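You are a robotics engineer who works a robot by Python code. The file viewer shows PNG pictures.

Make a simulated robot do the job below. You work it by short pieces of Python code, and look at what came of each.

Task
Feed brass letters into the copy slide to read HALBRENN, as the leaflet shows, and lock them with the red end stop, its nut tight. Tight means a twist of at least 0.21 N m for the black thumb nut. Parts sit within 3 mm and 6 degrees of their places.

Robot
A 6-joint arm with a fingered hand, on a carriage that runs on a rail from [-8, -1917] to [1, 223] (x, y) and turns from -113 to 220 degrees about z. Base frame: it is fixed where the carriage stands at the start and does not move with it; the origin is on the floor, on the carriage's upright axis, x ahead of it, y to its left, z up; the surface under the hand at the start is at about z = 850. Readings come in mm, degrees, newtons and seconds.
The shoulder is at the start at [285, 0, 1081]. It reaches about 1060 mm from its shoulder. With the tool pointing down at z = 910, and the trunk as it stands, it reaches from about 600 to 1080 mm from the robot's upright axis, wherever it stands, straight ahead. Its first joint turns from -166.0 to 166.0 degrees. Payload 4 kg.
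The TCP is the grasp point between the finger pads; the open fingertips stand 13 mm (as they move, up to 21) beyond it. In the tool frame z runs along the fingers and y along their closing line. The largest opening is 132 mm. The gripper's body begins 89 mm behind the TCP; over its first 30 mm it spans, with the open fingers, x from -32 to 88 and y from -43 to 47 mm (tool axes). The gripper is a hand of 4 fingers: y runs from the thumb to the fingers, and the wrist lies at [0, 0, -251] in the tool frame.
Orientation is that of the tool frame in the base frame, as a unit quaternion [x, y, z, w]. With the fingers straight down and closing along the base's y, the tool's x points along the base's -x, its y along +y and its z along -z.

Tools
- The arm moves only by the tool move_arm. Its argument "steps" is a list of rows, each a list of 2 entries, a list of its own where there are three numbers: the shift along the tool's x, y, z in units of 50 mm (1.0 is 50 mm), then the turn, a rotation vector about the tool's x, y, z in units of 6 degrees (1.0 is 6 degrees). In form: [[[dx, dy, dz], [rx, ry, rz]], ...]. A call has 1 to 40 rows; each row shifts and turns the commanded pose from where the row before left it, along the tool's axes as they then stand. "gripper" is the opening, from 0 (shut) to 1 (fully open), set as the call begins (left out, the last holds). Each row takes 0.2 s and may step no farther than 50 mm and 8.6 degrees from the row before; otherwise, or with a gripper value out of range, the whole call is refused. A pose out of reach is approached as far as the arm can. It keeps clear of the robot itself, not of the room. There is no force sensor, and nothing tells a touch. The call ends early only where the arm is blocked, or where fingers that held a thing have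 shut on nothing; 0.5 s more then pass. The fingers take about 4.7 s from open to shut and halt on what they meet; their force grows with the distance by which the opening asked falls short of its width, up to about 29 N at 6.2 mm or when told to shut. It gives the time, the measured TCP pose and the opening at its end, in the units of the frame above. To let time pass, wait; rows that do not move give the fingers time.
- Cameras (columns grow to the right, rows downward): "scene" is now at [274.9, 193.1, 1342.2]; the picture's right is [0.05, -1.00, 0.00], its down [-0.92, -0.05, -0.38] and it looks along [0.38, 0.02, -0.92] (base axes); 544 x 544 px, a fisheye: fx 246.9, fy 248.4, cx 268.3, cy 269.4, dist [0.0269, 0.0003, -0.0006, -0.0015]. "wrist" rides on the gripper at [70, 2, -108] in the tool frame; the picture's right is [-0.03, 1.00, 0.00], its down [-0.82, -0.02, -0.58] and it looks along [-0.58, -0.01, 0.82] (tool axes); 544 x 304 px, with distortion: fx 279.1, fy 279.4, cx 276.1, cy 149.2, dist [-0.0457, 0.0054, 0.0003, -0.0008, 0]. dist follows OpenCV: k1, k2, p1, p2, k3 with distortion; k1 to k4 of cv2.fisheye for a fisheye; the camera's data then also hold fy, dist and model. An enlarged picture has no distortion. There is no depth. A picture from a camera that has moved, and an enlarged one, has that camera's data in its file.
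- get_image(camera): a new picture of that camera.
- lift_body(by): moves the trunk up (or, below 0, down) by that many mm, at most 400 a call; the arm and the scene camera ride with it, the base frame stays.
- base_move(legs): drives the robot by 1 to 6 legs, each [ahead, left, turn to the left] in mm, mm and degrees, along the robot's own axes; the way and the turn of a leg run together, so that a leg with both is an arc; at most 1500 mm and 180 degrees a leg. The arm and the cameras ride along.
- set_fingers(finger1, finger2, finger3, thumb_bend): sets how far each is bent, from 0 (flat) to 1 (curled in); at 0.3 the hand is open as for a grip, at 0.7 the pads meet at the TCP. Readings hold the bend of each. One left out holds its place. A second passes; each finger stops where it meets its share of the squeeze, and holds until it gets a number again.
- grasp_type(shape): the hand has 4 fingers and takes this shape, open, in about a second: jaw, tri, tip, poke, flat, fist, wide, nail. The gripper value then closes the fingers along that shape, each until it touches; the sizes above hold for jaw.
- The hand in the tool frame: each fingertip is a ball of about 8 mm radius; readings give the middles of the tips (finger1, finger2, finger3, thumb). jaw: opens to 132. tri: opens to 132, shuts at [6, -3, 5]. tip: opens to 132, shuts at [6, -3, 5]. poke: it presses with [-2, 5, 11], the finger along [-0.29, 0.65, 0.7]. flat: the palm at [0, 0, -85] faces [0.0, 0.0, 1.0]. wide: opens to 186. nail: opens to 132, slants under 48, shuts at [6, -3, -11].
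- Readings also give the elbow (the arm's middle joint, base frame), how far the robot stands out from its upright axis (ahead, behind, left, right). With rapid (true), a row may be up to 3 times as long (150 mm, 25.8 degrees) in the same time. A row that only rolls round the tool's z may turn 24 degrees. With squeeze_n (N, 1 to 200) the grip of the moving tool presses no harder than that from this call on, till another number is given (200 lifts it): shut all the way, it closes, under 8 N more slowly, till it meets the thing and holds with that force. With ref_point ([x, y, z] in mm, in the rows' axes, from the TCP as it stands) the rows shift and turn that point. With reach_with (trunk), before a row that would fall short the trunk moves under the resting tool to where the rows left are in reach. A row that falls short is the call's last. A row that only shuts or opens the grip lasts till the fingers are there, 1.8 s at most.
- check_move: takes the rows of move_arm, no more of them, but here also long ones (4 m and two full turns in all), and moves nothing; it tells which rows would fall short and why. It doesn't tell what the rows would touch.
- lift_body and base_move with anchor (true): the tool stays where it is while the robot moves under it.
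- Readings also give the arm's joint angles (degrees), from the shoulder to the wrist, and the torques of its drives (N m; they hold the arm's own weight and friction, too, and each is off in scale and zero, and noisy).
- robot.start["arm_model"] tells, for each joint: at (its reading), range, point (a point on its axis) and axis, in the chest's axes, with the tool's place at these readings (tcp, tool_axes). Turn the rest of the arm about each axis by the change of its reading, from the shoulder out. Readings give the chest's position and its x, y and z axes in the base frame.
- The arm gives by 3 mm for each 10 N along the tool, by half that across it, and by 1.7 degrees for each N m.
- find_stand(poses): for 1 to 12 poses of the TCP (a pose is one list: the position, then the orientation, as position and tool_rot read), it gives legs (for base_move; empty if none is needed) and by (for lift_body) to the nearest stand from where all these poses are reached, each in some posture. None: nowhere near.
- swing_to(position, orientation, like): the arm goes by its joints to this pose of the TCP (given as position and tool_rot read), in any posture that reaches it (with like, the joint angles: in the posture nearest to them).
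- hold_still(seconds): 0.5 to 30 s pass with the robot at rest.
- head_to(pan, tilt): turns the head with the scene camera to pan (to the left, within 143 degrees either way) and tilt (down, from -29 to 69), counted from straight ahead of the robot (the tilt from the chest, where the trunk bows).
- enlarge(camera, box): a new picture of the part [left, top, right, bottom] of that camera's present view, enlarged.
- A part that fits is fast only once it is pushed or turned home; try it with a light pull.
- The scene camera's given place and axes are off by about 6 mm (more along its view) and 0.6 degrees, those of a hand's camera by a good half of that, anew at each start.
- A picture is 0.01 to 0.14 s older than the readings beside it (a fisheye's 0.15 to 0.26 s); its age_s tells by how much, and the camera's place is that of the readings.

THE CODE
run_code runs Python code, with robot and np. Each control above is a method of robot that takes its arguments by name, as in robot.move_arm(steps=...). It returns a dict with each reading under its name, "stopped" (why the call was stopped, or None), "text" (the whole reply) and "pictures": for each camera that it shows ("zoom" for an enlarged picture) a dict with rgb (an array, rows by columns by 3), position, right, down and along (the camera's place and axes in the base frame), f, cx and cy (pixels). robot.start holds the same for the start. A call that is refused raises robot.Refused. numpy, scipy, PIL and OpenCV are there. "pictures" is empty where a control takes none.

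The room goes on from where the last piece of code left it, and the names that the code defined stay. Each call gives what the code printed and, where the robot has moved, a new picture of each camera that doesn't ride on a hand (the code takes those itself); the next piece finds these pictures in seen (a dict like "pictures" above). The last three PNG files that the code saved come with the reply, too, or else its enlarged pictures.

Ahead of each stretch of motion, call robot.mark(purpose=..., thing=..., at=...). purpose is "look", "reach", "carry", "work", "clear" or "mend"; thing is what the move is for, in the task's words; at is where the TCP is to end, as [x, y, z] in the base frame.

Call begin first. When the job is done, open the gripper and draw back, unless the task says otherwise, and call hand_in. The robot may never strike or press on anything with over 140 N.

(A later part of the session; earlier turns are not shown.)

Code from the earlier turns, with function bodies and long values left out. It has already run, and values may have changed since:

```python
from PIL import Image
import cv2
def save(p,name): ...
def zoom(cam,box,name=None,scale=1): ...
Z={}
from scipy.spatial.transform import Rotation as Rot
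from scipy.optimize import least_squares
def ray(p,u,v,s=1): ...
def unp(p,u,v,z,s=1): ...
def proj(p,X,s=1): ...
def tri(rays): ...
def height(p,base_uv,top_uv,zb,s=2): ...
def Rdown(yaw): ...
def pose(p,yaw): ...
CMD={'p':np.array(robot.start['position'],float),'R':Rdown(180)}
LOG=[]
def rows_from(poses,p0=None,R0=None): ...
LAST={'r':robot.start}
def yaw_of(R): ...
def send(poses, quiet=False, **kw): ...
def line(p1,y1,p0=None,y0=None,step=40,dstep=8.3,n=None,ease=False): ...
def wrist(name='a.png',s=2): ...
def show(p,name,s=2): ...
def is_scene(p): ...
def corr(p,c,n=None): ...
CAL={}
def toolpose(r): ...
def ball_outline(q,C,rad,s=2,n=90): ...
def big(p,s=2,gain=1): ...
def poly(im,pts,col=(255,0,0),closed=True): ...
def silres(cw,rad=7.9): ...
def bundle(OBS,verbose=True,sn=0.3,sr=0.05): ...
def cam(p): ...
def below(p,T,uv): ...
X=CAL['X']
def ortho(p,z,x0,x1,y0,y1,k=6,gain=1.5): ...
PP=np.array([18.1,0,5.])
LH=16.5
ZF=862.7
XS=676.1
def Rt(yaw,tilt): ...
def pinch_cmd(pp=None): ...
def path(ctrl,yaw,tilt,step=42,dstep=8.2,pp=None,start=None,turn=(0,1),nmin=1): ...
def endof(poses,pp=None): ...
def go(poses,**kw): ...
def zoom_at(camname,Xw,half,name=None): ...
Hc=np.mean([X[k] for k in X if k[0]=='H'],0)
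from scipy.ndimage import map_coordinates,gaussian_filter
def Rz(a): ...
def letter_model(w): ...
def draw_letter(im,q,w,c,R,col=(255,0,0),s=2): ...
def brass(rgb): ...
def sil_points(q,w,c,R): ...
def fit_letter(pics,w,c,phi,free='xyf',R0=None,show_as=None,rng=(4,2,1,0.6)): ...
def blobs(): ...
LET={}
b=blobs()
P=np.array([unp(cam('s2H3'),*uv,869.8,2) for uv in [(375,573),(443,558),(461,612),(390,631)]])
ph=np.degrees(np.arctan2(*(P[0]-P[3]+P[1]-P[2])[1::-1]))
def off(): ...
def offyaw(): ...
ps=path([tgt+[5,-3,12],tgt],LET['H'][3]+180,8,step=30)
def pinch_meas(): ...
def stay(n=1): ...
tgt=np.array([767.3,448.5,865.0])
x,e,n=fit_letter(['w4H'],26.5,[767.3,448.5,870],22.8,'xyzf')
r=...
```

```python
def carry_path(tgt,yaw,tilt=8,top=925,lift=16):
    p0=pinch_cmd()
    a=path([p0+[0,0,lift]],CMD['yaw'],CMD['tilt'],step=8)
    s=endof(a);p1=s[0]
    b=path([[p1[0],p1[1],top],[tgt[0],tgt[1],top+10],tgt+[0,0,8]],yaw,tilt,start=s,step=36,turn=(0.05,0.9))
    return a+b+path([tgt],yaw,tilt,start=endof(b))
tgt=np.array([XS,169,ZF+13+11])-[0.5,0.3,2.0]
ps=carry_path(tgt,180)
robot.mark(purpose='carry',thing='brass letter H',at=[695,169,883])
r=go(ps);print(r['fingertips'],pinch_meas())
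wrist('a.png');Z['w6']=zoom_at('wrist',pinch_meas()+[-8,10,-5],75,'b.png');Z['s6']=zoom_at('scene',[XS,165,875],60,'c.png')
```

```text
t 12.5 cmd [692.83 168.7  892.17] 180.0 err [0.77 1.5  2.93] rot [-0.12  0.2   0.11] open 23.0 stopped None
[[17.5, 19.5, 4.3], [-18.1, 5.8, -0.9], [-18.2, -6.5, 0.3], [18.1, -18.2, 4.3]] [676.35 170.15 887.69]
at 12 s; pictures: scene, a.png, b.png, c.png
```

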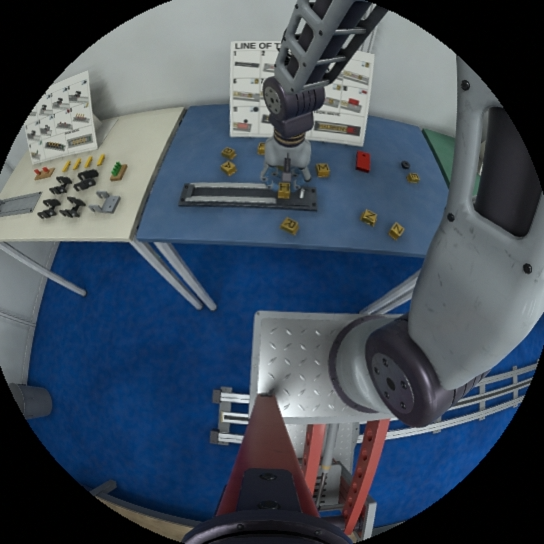

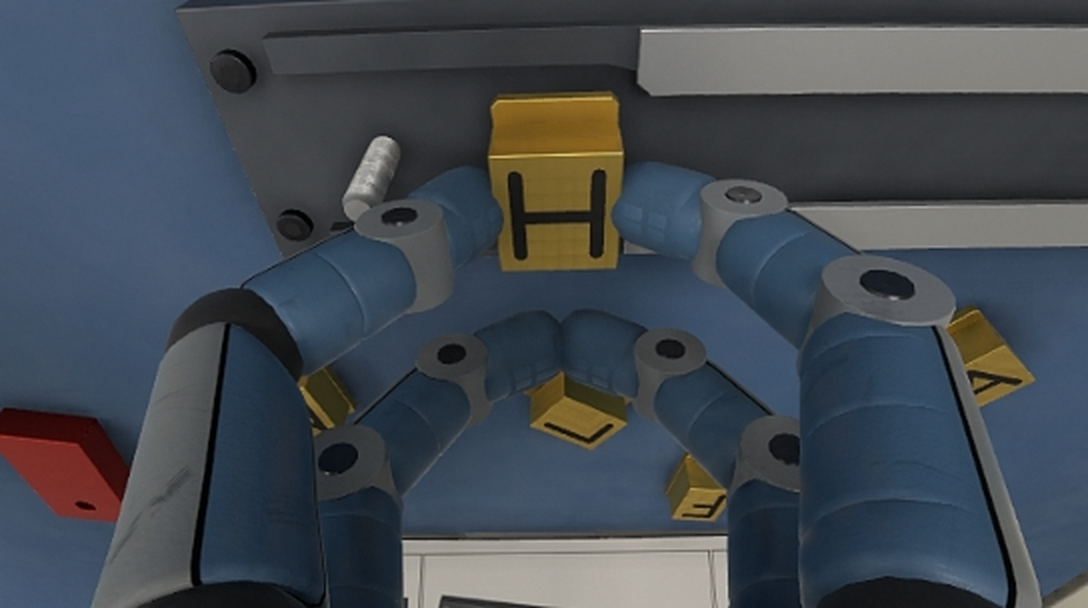

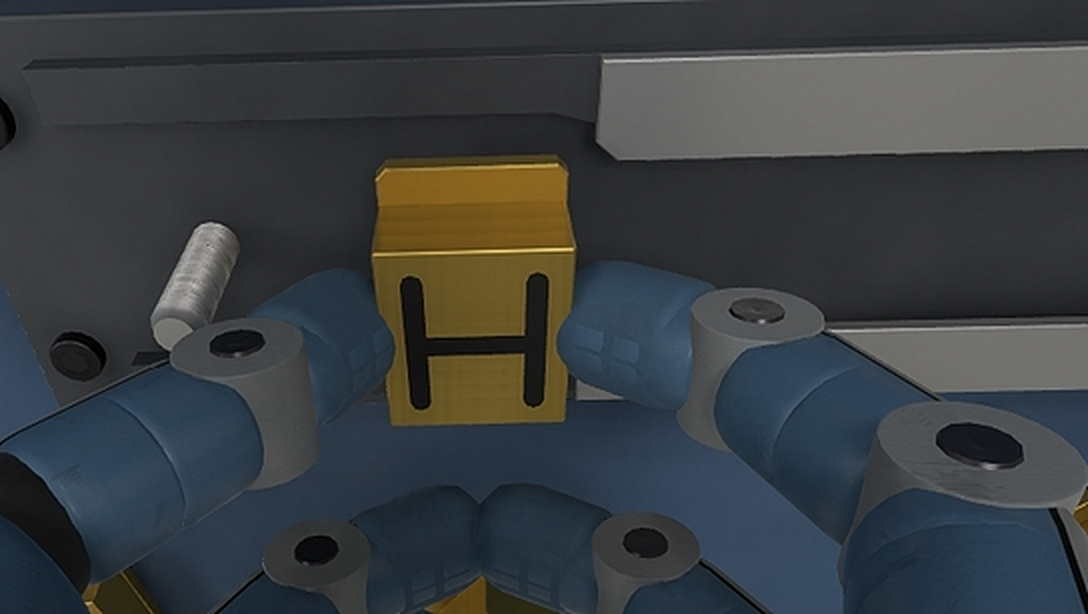

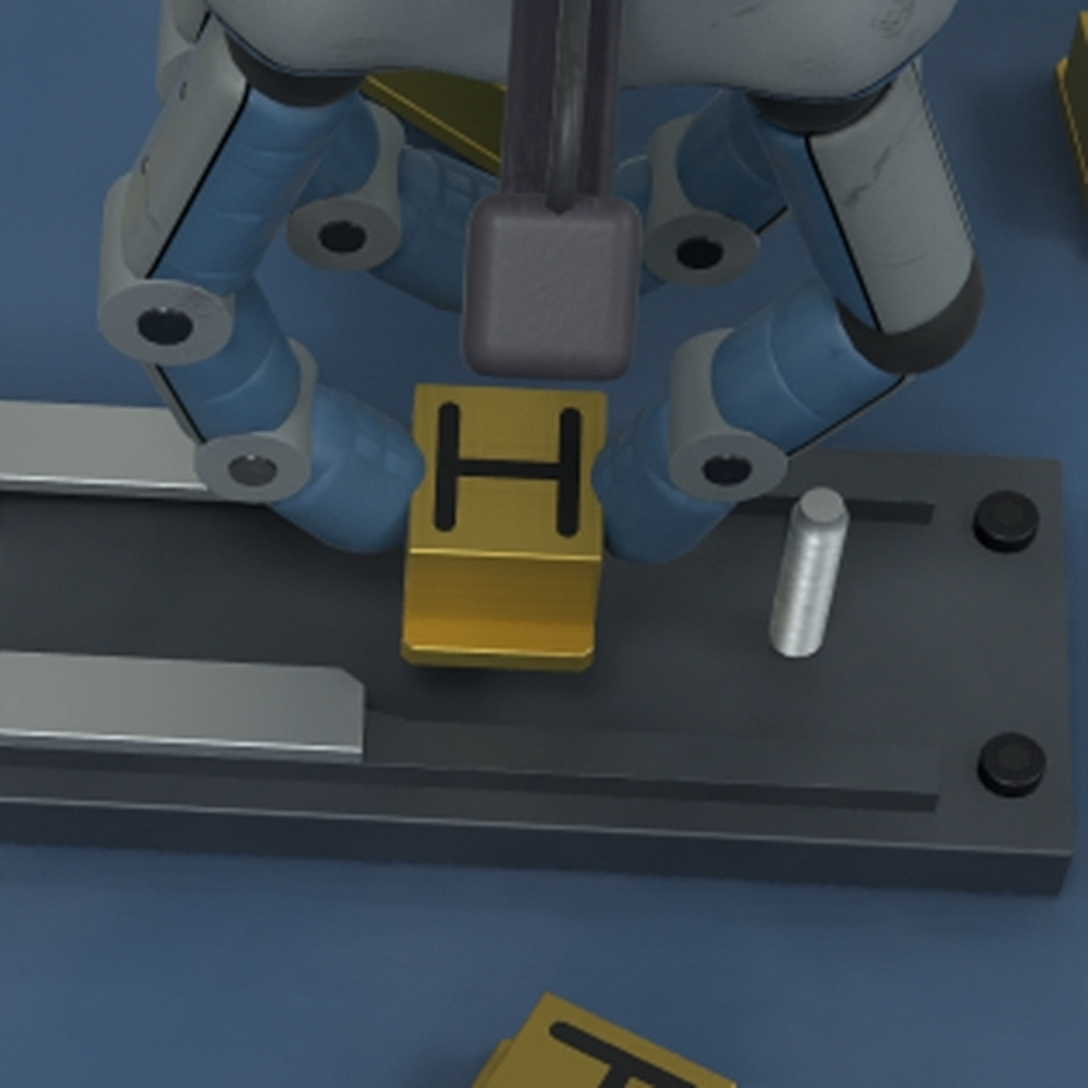

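```python
ZR=869.4
def slide_edges():
    E=[]
    for y in np.arange(196,300,2.):
        E+=[([646.2,y,ZR-2.6],[-1,0,0]),([660.55,y,ZR],[1,0,0]),([691.65,y,ZR-2.6],[-1,0,0]),([706.0,y,ZR],[1,0,0])]
    for x in np.arange(647.5,656.6,0.75): E.append(([x,189,ZR],[0,-1,0]))
    return np.array([e[0] for e in E]),np.array([e[1] for e in E],float)
def fit_slide(pic,show_as=None,ymax=300,letter=None):
    q=cam(pic);G=gaussian_filter(q['rgb'][...,0].astype(float),0.6);M=gaussian_filter(brass(q['rgb']),0.8)
    P,N=slide_edges();k=P[:,1]<ymax;P,N=P[k],N[k]
    if q['position'][1]<189: P[N[:,1]<0,2]-=2.6
    x=np.zeros(4);c=np.array([XS,189,ZR])
    T=lambda x,P:(P-c)@Rz(x[3]).T+c+x[:3]
    for rg in (4,2,1):
        sc=q['f']/((c-q['position'])@q['along']);ts=np.arange(-rg*sc,rg*sc,0.25);D=[]
        for p,n3 in zip(P,N):
            uv=proj(q,T(x,p));t=proj(q,T(x,p+np.cross(n3,[0,0,1])))-uv;n=np.array([t[1],-t[0]]);n/=np.linalg.norm(n)
            if n@(proj(q,T(x,p+n3))-uv)<0:n=-n
            L=uv+np.outer(ts,n)
            if L.min()<3 or L[:,0].max()>G.shape[1]-4 or L[:,1].max()>G.shape[0]-4: continue
            s=lambda I,d:map_coordinates(I,(L+d*n).T[::-1],order=1)
            g=(np.log(s(G,-0.8)+5)-np.log(s(G,0.8)+5))*(np.abs(s(M,-2.5))<0.1)*(s(G,2)<75)
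            j=g.argmax()
            if g[j]>0.15: D.append((p,L[j],n))
        Pp,U,Nn=map(np.array,zip(*D))
        s=least_squares(lambda x:np.r_[((proj(q,T(x,Pp))-U)*Nn).sum(1),x*[.1,.1,.3,.3]],x,loss='cauchy',f_scale=rg*0.6);x=s.x
    if show_as:
        im=big(q,2,1.4)
        for u in proj(q,T(x,P),2): cv2.circle(im,tuple(np.round(u).astype(int).tolist()),1,(255,0,0),-1)
        for sx in (-1,1): poly(im,proj(q,T(x,np.array([[XS+sx*21.95,107,866.8],[XS+sx*21.95,182.7,866.8],[XS+sx*20.5,189,866.8]])),2),(255,255,0),False)
        t=np.linspace(0,6.3,40)
        for z,rr in ((ZF,4),(889.5,3.1)): poly(im,proj(q,T(x,np.c_[XS+rr*np.cos(t),126.7+rr*np.sin(t),t*0+z]),2),(255,0,255))
        if letter is not None: draw_letter(im,q,letter[6],letter[:3],Rot.from_rotvec(np.radians([letter[4],letter[5],0])).as_matrix()@Rz(letter[3]))
        Image.fromarray(im).save(show_as)
    return x,round(float(np.median(np.abs(s.fun))),2),len(D)
lx,e,n=fit_letter(['w6'],26.5,pinch_meas()+[0,1,3.5],0,'xyzfb');print(lx,e,n)
print(fit_letter(['w6'],26.5,pinch_meas()+[0,1,3.5],0,'xyzf'))
print(fit_letter(['s6'],26.5,lx[:3],0,'xyf'))
print(fit_slide('w6','a.png',letter=lx))
p,R=toolpose(LAST['r'])
for uv in [(237,345),(757,312),(171,358),(826,322)]:
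    o,d=ray(cam('w6'),*uv,2);o=R.T@(o-p);d=R.T@d;print([o+d*(xx-o[0])/d[0] for xx in (26,27,28)])
```

```text
[675.76 171.05 891.58   0.12   0.    -0.5   26.5 ] 0.17 125
(array([675.81, 171.05, 891.64,   0.08,   0.  ,   0.  ,  26.5 ]), 0.18, 124)
(array([677.79, 170.62, 891.58,   0.2 ,   0.  ,   0.  ,  26.5 ]), 0.53, 104)
(array([ 0.11,  0.69, -2.95, -0.18]), 0.24, 123)
[array([ 26.  , -28.09, -13.38]), array([ 27.  , -27.44, -15.39]), array([ 28.  , -26.79, -17.4 ])]
[array([26.  , 36.6 , -7.89]), array([ 27.  ,  35.84, -10.02]), array([ 28.  ,  35.08, -12.15])]
[array([ 26.  , -35.34, -16.38]), array([ 27.  , -34.53, -18.32]), array([ 28.  , -33.72, -20.27])]
[array([ 26.  ,  44.08, -11.25]), array([ 27.  ,  43.16, -13.31]), array([ 28.  ,  42.23, -15.36])]
at 12 s; pictures: a.png
```

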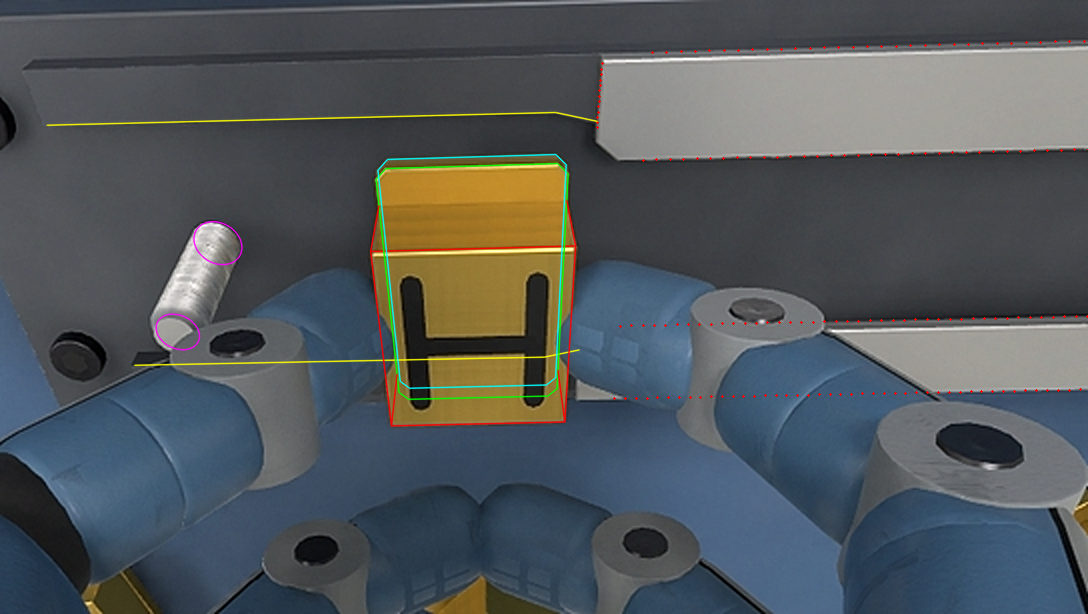

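```python
Z['w6b']=zoom('wrist',[60,0,260,112]);Z['w6c']=zoom('wrist',[240,170,400,265])
def rel(w,show_as='a.png',h=3.5):
    pm=pinch_meas();pic=zoom_at('wrist',pm+[-8,10,-5],75)
    lx,e,n=fit_letter([pic],w,pm+[0,1,h],yaw_of(toolpose(LAST['r'])[1])%360-180,'xyzfb')
    sx,e2,n2=fit_slide(pic,show_as,letter=lx,ymax=YMAX)
    d=lx[:3]-sx[:3]-[XS,0,ZF+LH]
    print('letter-pinch',lx[:3]-pm,'roll',round(lx[5],1),(e,n),'| slide',sx,(e2,n2),'| rel dx,y,gap',d,'yaw',round(lx[3]-sx[3],2))
    return d,lx,sx
YMAX=300
r=go(path([pinch_cmd()+[0.4,0,-15.8]],180-0.2,8,step=6));print(pinch_meas(),r['fingertips'],r['joint torques'])
d,lx,sx=rel(26.5)
Z['s7']=zoom_at('scene',[XS,165,875],60,'c.png');print(fit_letter(['s7'],26.5,[XS,171,ZF+LH],0,'xyf'))
```

```text
t 13.6 cmd [693.23 168.64 876.37] 179.8 err [-0.43  0.76  3.53] rot [-0.08  0.09 -0.27] open 23.2 stopped None
[675.56 169.53 872.46] [[17.5, 19.5, 4.3], [-18.1, 5.8, -0.9], [-18.2, -6.5, 0.3], [18.1, -18.2, 4.3]] [0.35, -15.16, 1.25, -4.88, -0.04, 0.15, 0.09]
letter-pinch [0.   0.9  5.92] roll -0.5 (0.17, 130) | slide [-0.03  0.22 -1.82 -0.07] (0.13, 94) | rel dx,y,gap [ -0.51 170.22   0.99] yaw -0.24
(array([677.35, 170.21, 879.2 ,   0.26,   0.  ,   0.  ,  26.5 ]), 0.35, 78)
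at 14 s; pictures: scene, a.png, c.png
```

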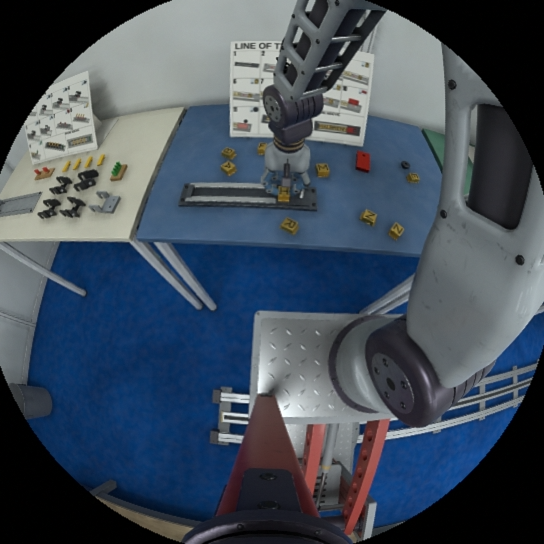

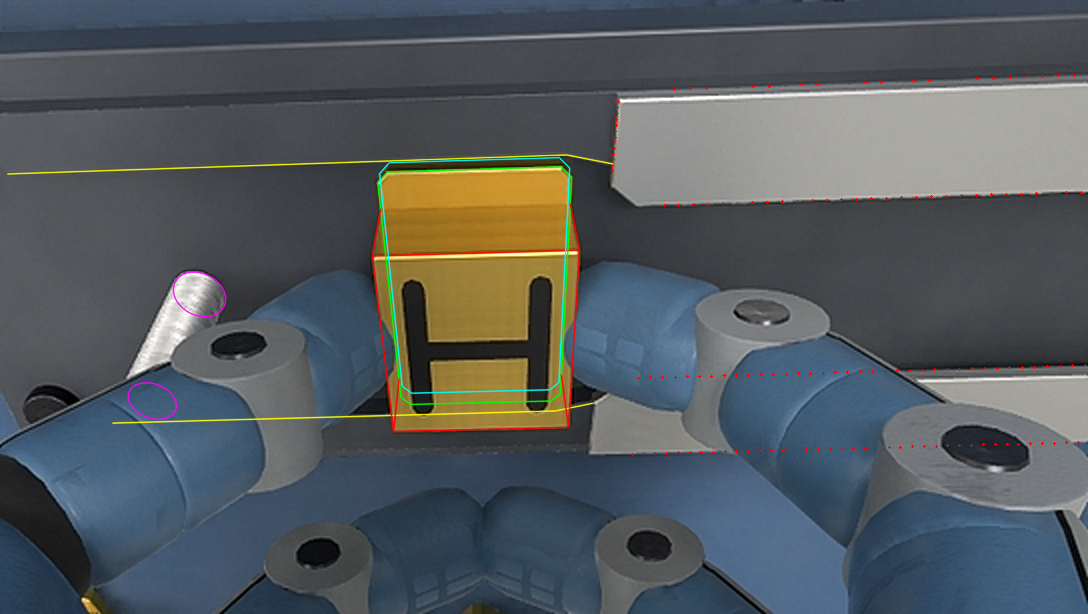

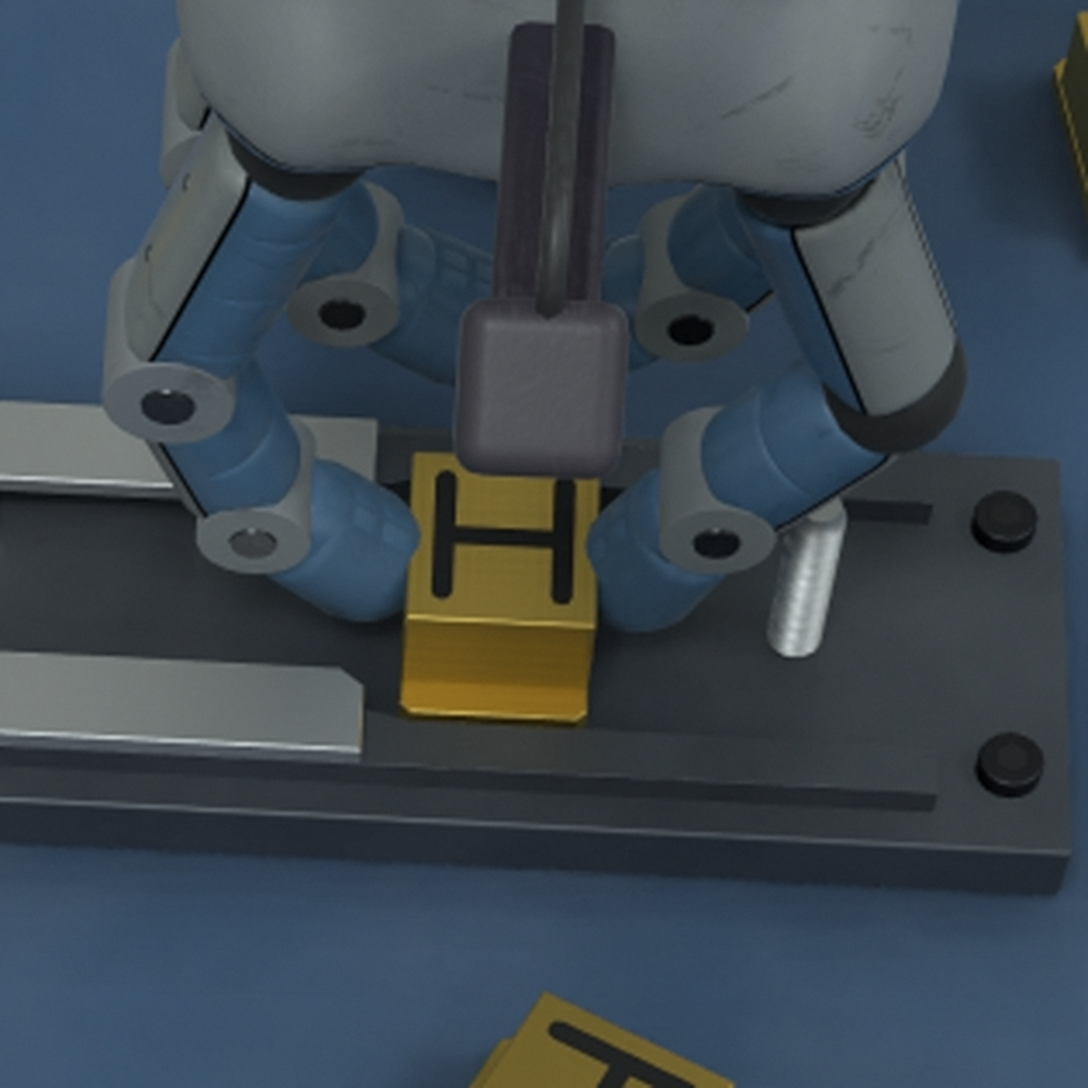

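```python
robot.mark(purpose='work',thing='brass letter H',at=[693,366,880])
r=go(path([pinch_cmd()+[0.3,34,0]],180,8,step=6));print(pinch_meas(),r['fingertips'],r['joint torques'])
d,lx,sx=rel(26.5)
Z['s8']=zoom_at('scene',[XS,195,875],60,'c.png')
```

```text
t 15.2 cmd [693.53 202.7  876.37] 180.0 err [-0.33 -0.1   3.73] rot [-0.2   0.32 -0.47] open 23.2 stopped None
[675.93 202.72 872.73] [[18.2, 18.1, 4.3], [-18.1, 5.8, -0.9], [-18.2, -6.5, 0.3], [17.8, -19.1, 3.9]] [-0.08, -15.76, 1.1, -5.34, -0.02, -0.27, 0.08]
letter-pinch [ 0.5  -0.08  6.22] roll 0.8 (0.2, 97) | slide [ 0.32  0.29 -1.32 -0.02] (0.15, 134) | rel dx,y,gap [  0.01 202.35   1.07] yaw -0.28
at 15 s; pictures: scene, a.png, c.png
```

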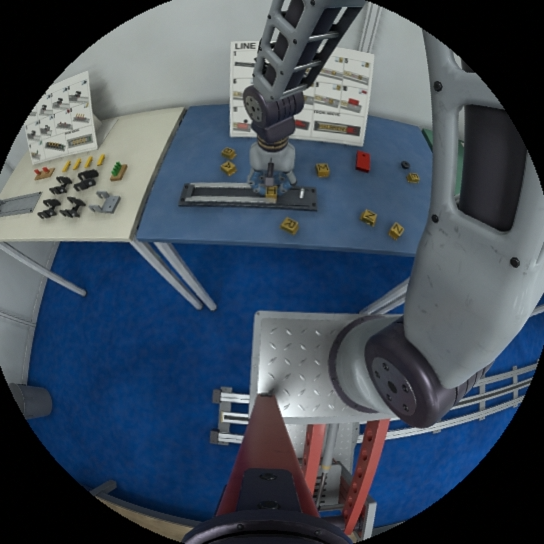

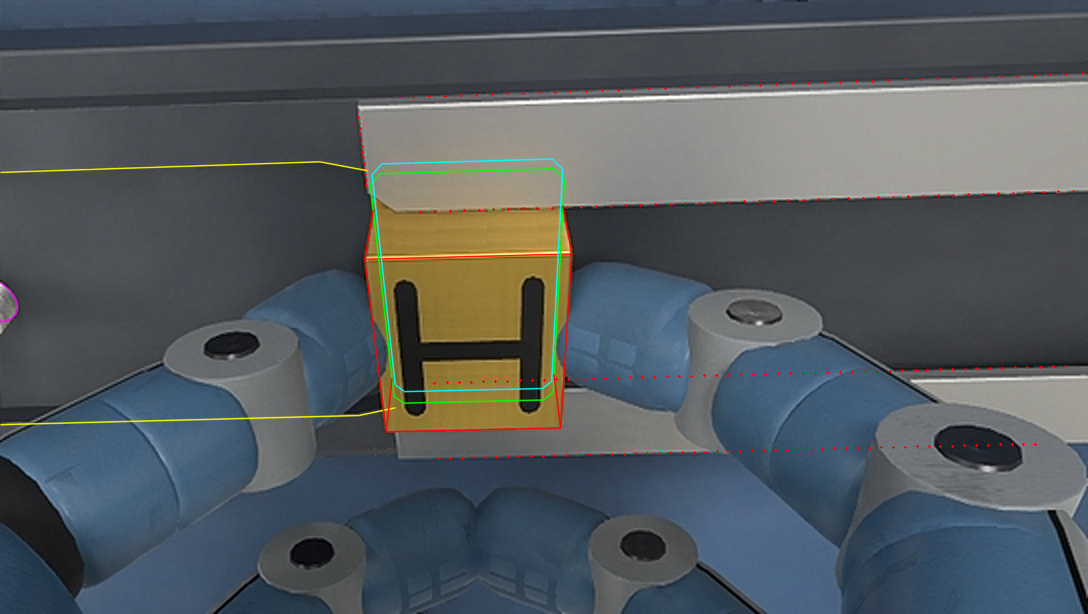

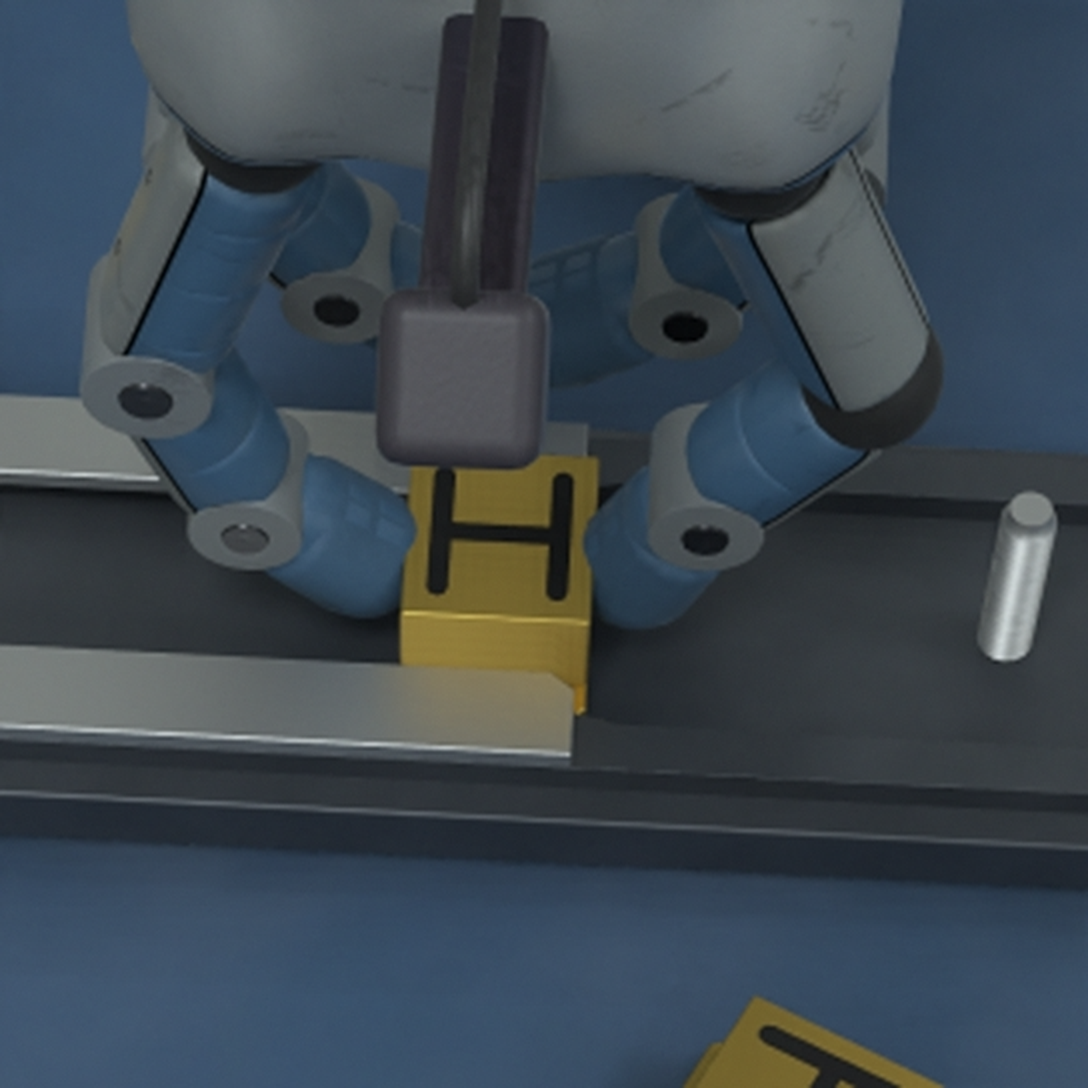

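```python
p0=pinch_cmd();a=path([p0+[0.1,150,0.3]],180,8,step=22);b=path([p0+[0.1,163,0.3]],180,8,step=7,start=endof(a))
r=go(a+b);print(pinch_meas(),r['fingertips'],r['joint torques'])
Z['w9']=zoom_at('wrist',pinch_meas()+[-8,10,-5],75,'a.png')
if not r['stopped']:
    robot.mark(purpose='clear',thing='brass letter H',at=[693,366,905])
    r=go(stay(),gripper=31/132);print(r['fingertips'],r['bend'])
    Z['w10']=zoom_at('wrist',pinch_meas()+[-8,10,-5],75,'b.png')
    Z['s10']=zoom_at('scene',[XS,365,875],60,'c.png')
```

```text
t 17.3 cmd [693.63 365.7  876.67] 180.0 err [-0.13 -0.6   2.03] rot [-0.31  0.2  -0.48] open 23.1 stopped None
[676.25 365.2  871.29] [[18.2, 18.1, 4.3], [-18.1, 5.8, -0.9], [-18.2, -6.5, 0.3], [17.8, -19.1, 3.9]] [-1.13, -19.59, 1.26, -6.39, 0.13, -0.29, 0.1]
t 18.6 cmd [693.63 365.7  876.67] 180.0 err [-0.73  0.4   0.33] rot [-0.24  0.2   0.1 ] open 29.8 stopped None
[[17.8, 21.6, 4.6], [-18.1, 15.1, 2.0], [-17.7, -14.7, 2.6], [17.6, -21.9, 3.5]] [0.62, 0.67, 0.67, 0.6]
at 19 s; pictures: scene, a.png, b.png, c.png
```

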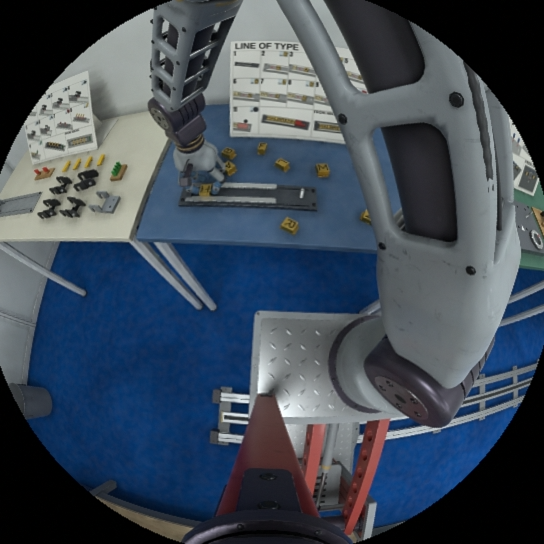

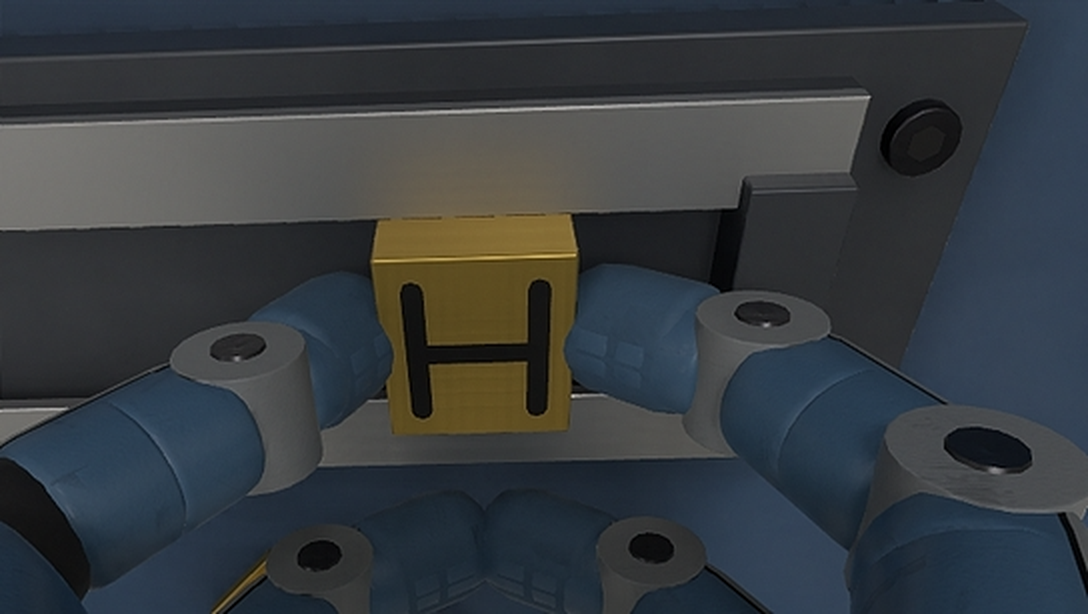

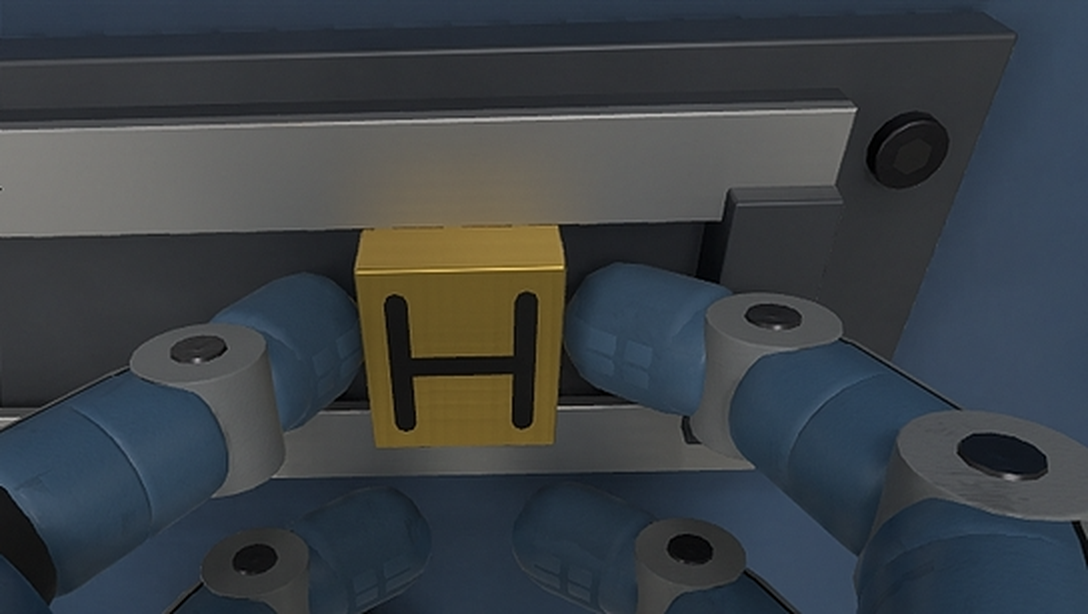

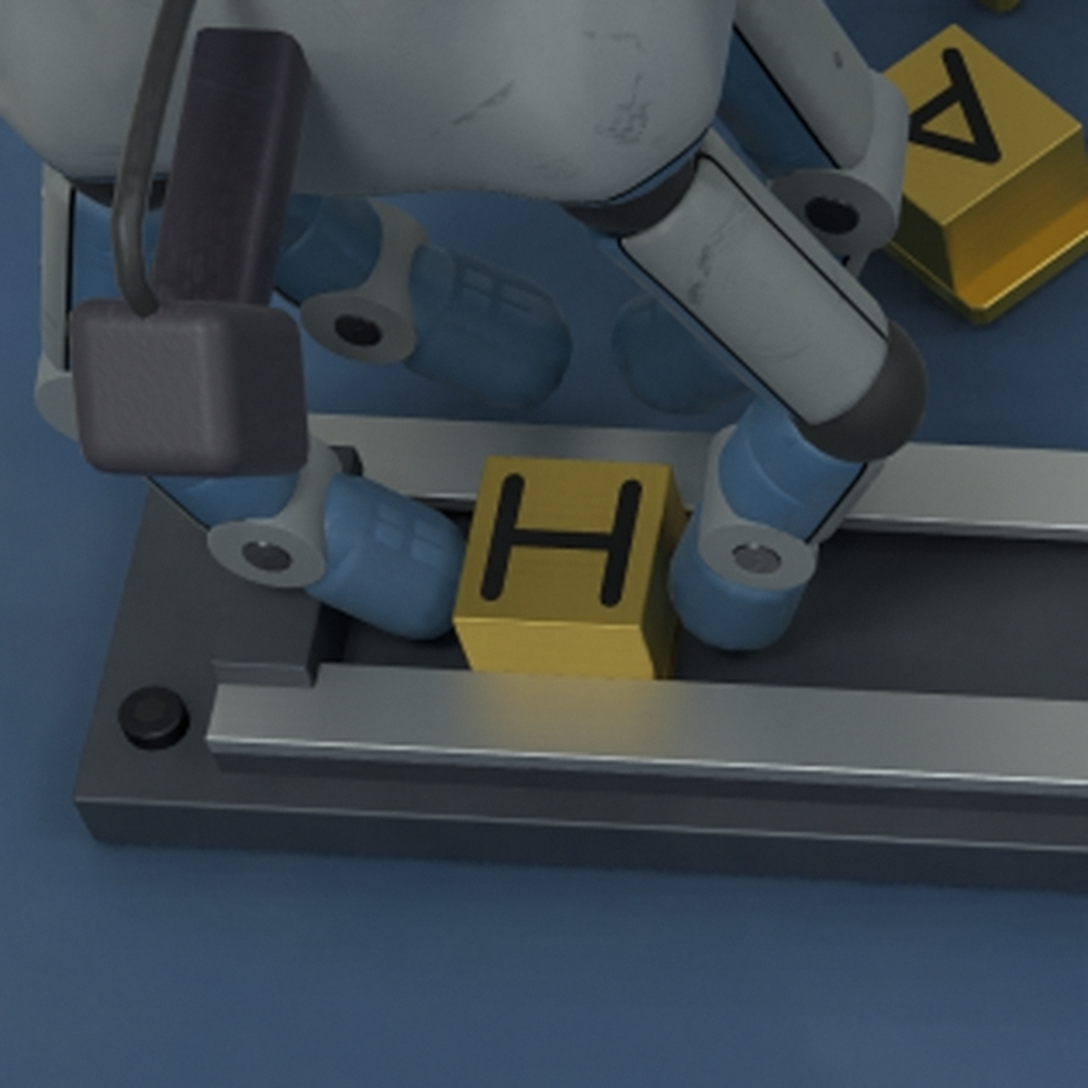

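```python
def ang(v): return float(np.degrees(np.arctan2(v[1],v[0])))
def cen(pref): return np.mean([X[k] for k in X if k.startswith(pref)],0)
LET['A'],e,n=fit_letter(['wL','slideL'],28.2,cen('A_'),ang(X['A_r']+X['A_n']-X['A_f']-X['A_l']),'xyfw');print('A',LET['A'],e,n)
LET['B'],e,n=fit_letter(['wL','slideL'],24.3,cen('B_'),ang(X['B_f']+X['B_l']-X['B_r']-X['B_n']),'xyfw');print('B',LET['B'],e,n)
LET['L'],e,n=fit_letter(['wL','w1L'],22.4,cen('L_'),ang(X['L_n']+X['L_r']-X['L_l']-X['L_f']),'xyfw');print('L',LET['L'],e,n)
LET['N1'],e,n=fit_letter(['wN','right'],27.4,cen('N1'),ang(X['N1a']-X['N1b']),'xyfw');print('N1',LET['N1'],e,n)
LET['N2'],e,n=fit_letter(['wN','right'],27.4,cen('N2'),ang(X['N2a']-X['N2d']),'xyfw');print('N2',LET['N2'],e,n)
P=np.array([unp(cam('w1rail'),*uv,869.8,2) for uv in [(126,52),(283,32),(334,183),(186,200)]])
LET['R'],e,n=fit_letter(['w1rail','wRl0'],24.3,P.mean(0),ang(P[0]+P[3]-P[1]-P[2]),'xyfw');print('R',LET['R'],e,n)
P=np.array([unp(cam('right'),*uv,869.8,2) for uv in [(658,434),(737,429),(761,478),(680,485)]])
LET['E'],e,n=fit_letter(['right'],22.4,P.mean(0),ang(P[1]+P[2]-P[0]-P[3]),'xyfw',show_as='b.png');print('E',LET['E'],e,n)
OFF0=np.array([0.3,0.5,2.0])
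def approach(k,tilt=8,top=925):
    L=LET[k];yaw=(L[3]+180)%360;p0=pinch_cmd()
    a=path([p0+[0,0,24]],CMD['yaw'],CMD['tilt'],step=24);s=endof(a)
    tgt=np.r_[L[:2],886]-OFF0
    b=path([[p0[0],p0[1],top],[tgt[0],tgt[1],top+5],tgt],yaw,tilt,start=s,turn=(0.03,0.95))
    c=robot.check_move(steps=rows_from([(x[0],x[2]) for x in a+b]+[(b[-1][0]-[0,0,24],b[-1][2])]))['text']
    if not c.startswith('every'): print(c);return False
    robot.mark(purpose='reach',thing='brass letter '+k[0],at=list(map(float,b[-1][0]-[0,0,22])))
    r=go(a+b,gripper=float((L[6]+14)/132));print(r['fingertips'])
    return look(k) and not r['stopped']
def look(k,show_as='a.png'):
    L=LET[k];pic=zoom_at('wrist',L[:3],55);Z['hov'+k]=pic
    x,e,n=fit_letter([pic],L[6],L[:3]-[0,0,1.3],L[3],'xyf',rng=(6,4,2,1))
    x2,e,n=fit_letter([pic],L[6],x[:3],x[3],'xyzfw',show_as=show_as)
    print(k,'seen',x[:4],x2,e,n,'pinch',pinch_meas());SEEN[k]=(x,x2)
    return n>120 and e<0.5 and np.linalg.norm(x[:2]-L[:2])<5
SEEN={}
print(approach('A'))
```

```text
A [ 768.36  322.21  869.83 -131.43    0.      0.     28.94] 0.5 170
B [830.28 331.57 869.83  60.13   0.     0.    25.13] 0.49 158
L [ 787.91  176.73  869.83 -126.64    0.      0.     23.2 ] 0.16 250
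N1 [630.81 -44.76 869.83  63.84   0.     0.    28.07] 0.21 199
N2 [ 599.56 -117.72  869.82  -41.17    0.      0.     24.87] 0.23 157
R [ 588.74  154.58  869.8  -116.98    0.      0.     25.75] 0.23 252
E [ 801.35 -225.69  869.8   -80.7     0.      0.     24.1 ] 0.24 55
t 22.6 cmd [756.66 308.79 891.47] 48.6 err [-0.46 -0.39  0.73] rot [ 0.24  0.15 -0.45] open 42.0 stopped None
[[17.5, 29.5, 4.5], [-18.9, 28.4, 5.2], [-18.4, -29.7, 4.8], [18.1, -28.3, 5.1]]
A seen [ 769.72  319.03  868.53 -131.72] [ 769.95  319.28  869.22 -131.76    0.      0.     28.45] 0.11 194 pinch [767.68 321.26 884.75]
True
at 23 s; pictures: scene, b.png, a.png
```

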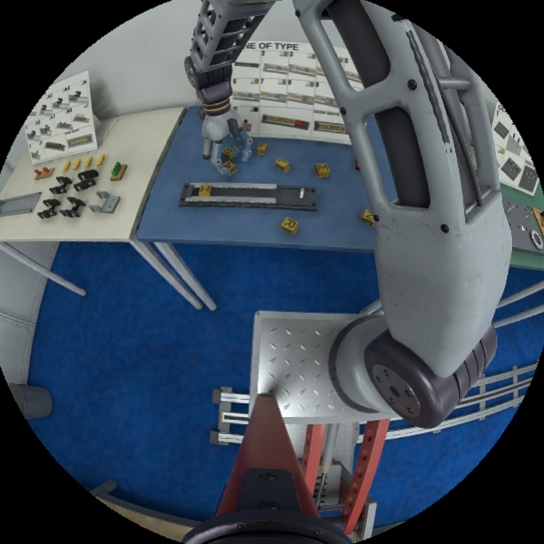

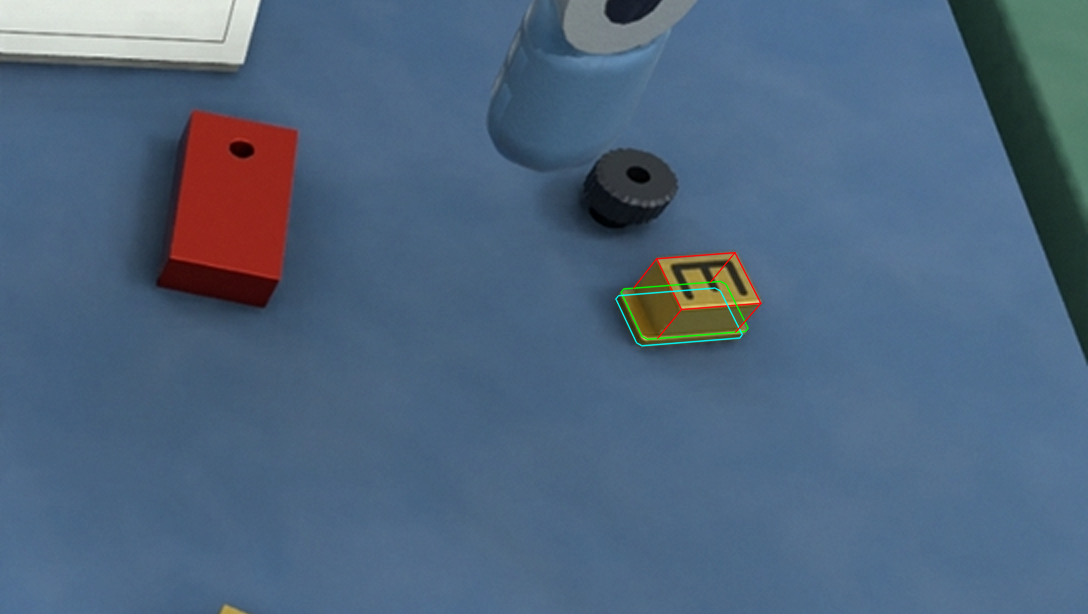

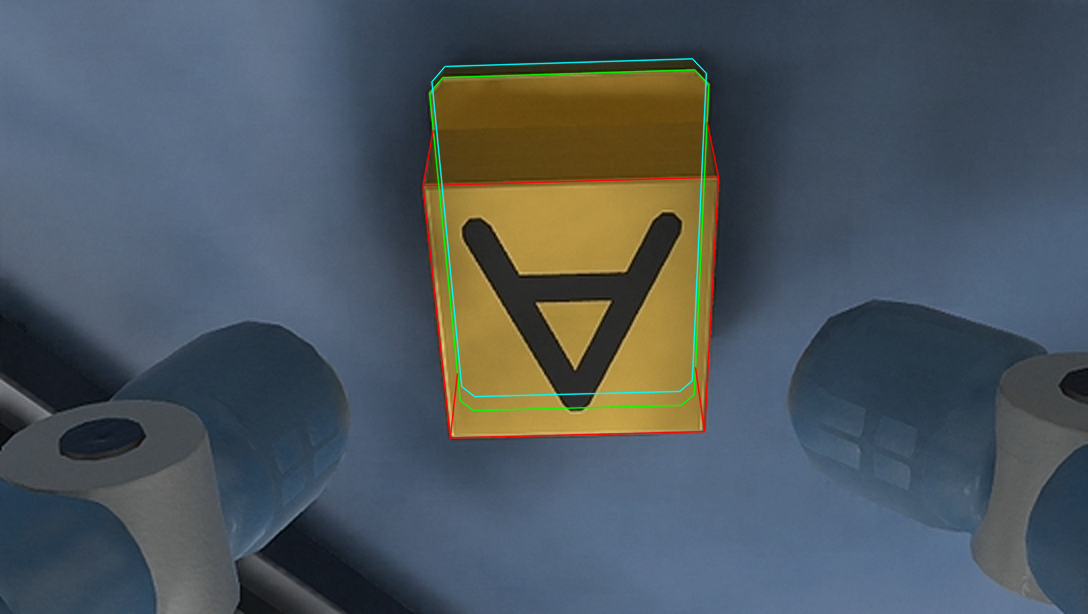

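```python
def axes(q): return np.stack([q['right'],q['down'],q['along']],1)
for rr,z,i in [(robot.start,'wR',None),(LOG[0][2],'w1L',0),(LOG[1][2],'w2H',1),(LOG[2][2],'w3H',2),(LOG[3][2],'w4H',3),(LOG[5][2],'w6',5),(LOG[-2][2],'w10',-2),(LOG[-1][2],'hovA',-1)]:
    p,R=toolpose(rr); print(z,R.T@(Z[z]['position']-p),np.round(R.T@Z[z]['right'],4).tolist(),np.round(R.T@Z[z]['along'],4).tolist(), '' if i is None else LOG[i][1].T@(Z[z]['position']-LOG[i][0]))
p,R=toolpose(LOG[0][2]);q=corr(Z['w1tips'],CAL['cw']);PC=axes(q).T@(p+R@PP-q['position']);RC=axes(q).T@R
q=cam('hovA');print(PC,q['position']+axes(q)@PC)
```

```text
wR [  71.1    0.6 -109.1] [-0.0252, 0.9997, -0.0005] [-0.5779, -0.0142, 0.8161] 
w1L [  70.91    0.21 -109.34] [-0.0253, 0.9997, 0.0005] [-0.5773, -0.015, 0.8163] [  71.4     1.61 -110.6 ]
w2H [  70.7     2.23 -107.1 ] [-0.029, 0.9995, 0.0013] [-0.5808, -0.018, 0.8138] [  70.61    2.76 -110.83]
w3H [  70.75    3.17 -107.52] [-0.0269, 0.9996, 0.0002] [-0.5782, -0.0157, 0.8158] [  69.8     2.63 -110.1 ]
w4H [  70.98    2.03 -105.69] [-0.0237, 0.9998, 0.0007] [-0.5776, -0.0143, 0.8162] [  70.31    1.83 -107.73]
w6 [  71.67    1.36 -106.1 ] [-0.0257, 0.9997, 0.0008] [-0.5793, -0.0154, 0.8149] [  70.12    2.9  -109.15]
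w10 [  71.23   -0.36 -108.56] [-0.0252, 0.9996, -0.0008] [-0.5788, -0.0139, 0.8154] [  71.52    0.3  -109.25]
hovA [  70.53    2.89 -107.45] [-0.0248, 0.9996, -0.001] [-0.5789, -0.0134, 0.8154] [  69.65    3.92 -108.18]
[  1.2  -22.02 123.57] [769.27 318.72 883.05]
at 23 s; pictures: none, as the robot has not moved
```

```python
def pinch_cam(pic):
    q=cam(pic);return q['position']+axes(q)@PC
def yaw_cam(pic):
    q=cam(pic);y=(axes(q)@RC)[:,1];return (ang(y)+90)%360
def wrap(a): return (a+180)%360-180
def grasp(k):
    x=SEEN[k][1];LET[k][6]=x[6];pic=Z['hov'+k]
    d=x[:3]-[0,0,6.5]-pinch_cam(pic);dy=wrap(x[3]+180-yaw_cam(pic));print('descend',d,round(dy,2))
    assert -27<d[2]<-14 and np.abs(d[:2]).max()<6
    p0=pinch_cmd();r=go(path([p0+[d[0],d[1],d[2]*0.3],p0+d],CMD['yaw']+dy,CMD['tilt'],step=12))
    pic=zoom_at('wrist',x[:3],55);pc=pinch_cam(pic)
    y,e,n=fit_letter([pic],x[6],pc+[0,0,6.5],x[3],'xyzf',show_as='a.png');print('letter-pinch',y[:3]-pc,e,n)
    if r['stopped'] or n<100 or np.abs(y[:3]-pc-[0,0,6.5]).max()>2.2: return False
    r=go(stay(),gripper=float((x[6]-7.5)/132),squeeze_n=16);print(r['fingertips'])
    pic=zoom_at('wrist',x[:3],55);pc=pinch_cam(pic)
    y,e,n=fit_letter([pic],x[6],pc+[0,0,6.5],x[3],'xyzf',show_as='a.png');print('held',y[:3]-pc,wrap(y[3]+180-yaw_cam(pic)),e,n)
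    HELD.update(k=k,h=float(y[2]-pc[2]),d=Rz(180-CMD['yaw'])@(y[:3]-pc))
    return n>100 and abs(r['opening']-x[6]+3)<2.5 and not r['stopped']
HELD={}
def rel(w,show_as='a.png'):
    pic=zoom_at('wrist',pinch_meas()+[-8,10,-5],75);pm=pinch_cam(pic);Z['rel']=pic
    lx,e,n=fit_letter([pic],w,pm+HELD['d'],yaw_cam(pic)-180,'xyzfb')
    sx,e2,n2=fit_slide(pic,show_as,letter=lx,ymax=YMAX)
    d=lx[:3]-sx[:3]-[XS,0,ZF+LH]
    print('letter-pinch',lx[:3]-pm,'roll',round(lx[5],1),(e,n),'| slide',sx,(e2,n2),'| rel dx,y,gap',d,'yaw',round(lx[3]-sx[3],2))
    return d,lx,sx
def carry(k,top=925):
    w=LET[k][6];yc=183.6-w/2
    # commanded pinch that set H down: [674.6,168.7,868.9] for a letter at dx -0.4, y 170.3, pinched 7.3 under its top
    tgt=np.array([675.0,yc-1.0,868.9+1.0+(7.3-HELD['h'])+11])-[HELD['d'][0],HELD['d'][1],0]
    ps=carry_path(tgt,180,top=top)
    c=robot.check_move(steps=rows_from([(x[0],x[2]) for x in ps]))['text']
    if not c.startswith('every'): print(c);return None
    robot.mark(purpose='carry',thing='brass letter '+k[0],at=list(map(float,ps[-1][0]-[0,0,11])))
    r=go(ps)
    return rel(w,'b.png')
if grasp('A'): d,lx,sx=carry('A')
```

```text
descend [  0.68   0.56 -20.33] 0.07
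t 23.4 cmd [757.36 309.33 871.14] 48.6 err [-0.46  0.57  2.46] rot [ 0.1   0.22 -0.26] open 42.0 stopped None
letter-pinch [ 0.1  -0.74  4.8 ] 0.16 196
t 24.9 cmd [757.36 309.33 871.14] 48.6 err [0.94 0.67 2.56] rot [ 0.1   0.22 -0.26] open 20.9 stopped None
[[18.3, 20.7, 5.3], [-18.9, 5.7, -0.1], [-18.6, -6.7, 0.3], [18.0, -17.9, 4.8]]
held [ 0.35 -1.19  5.54] -0.09012219391328813 0.06 176
at 25 s; pictures: scene, a.png
```

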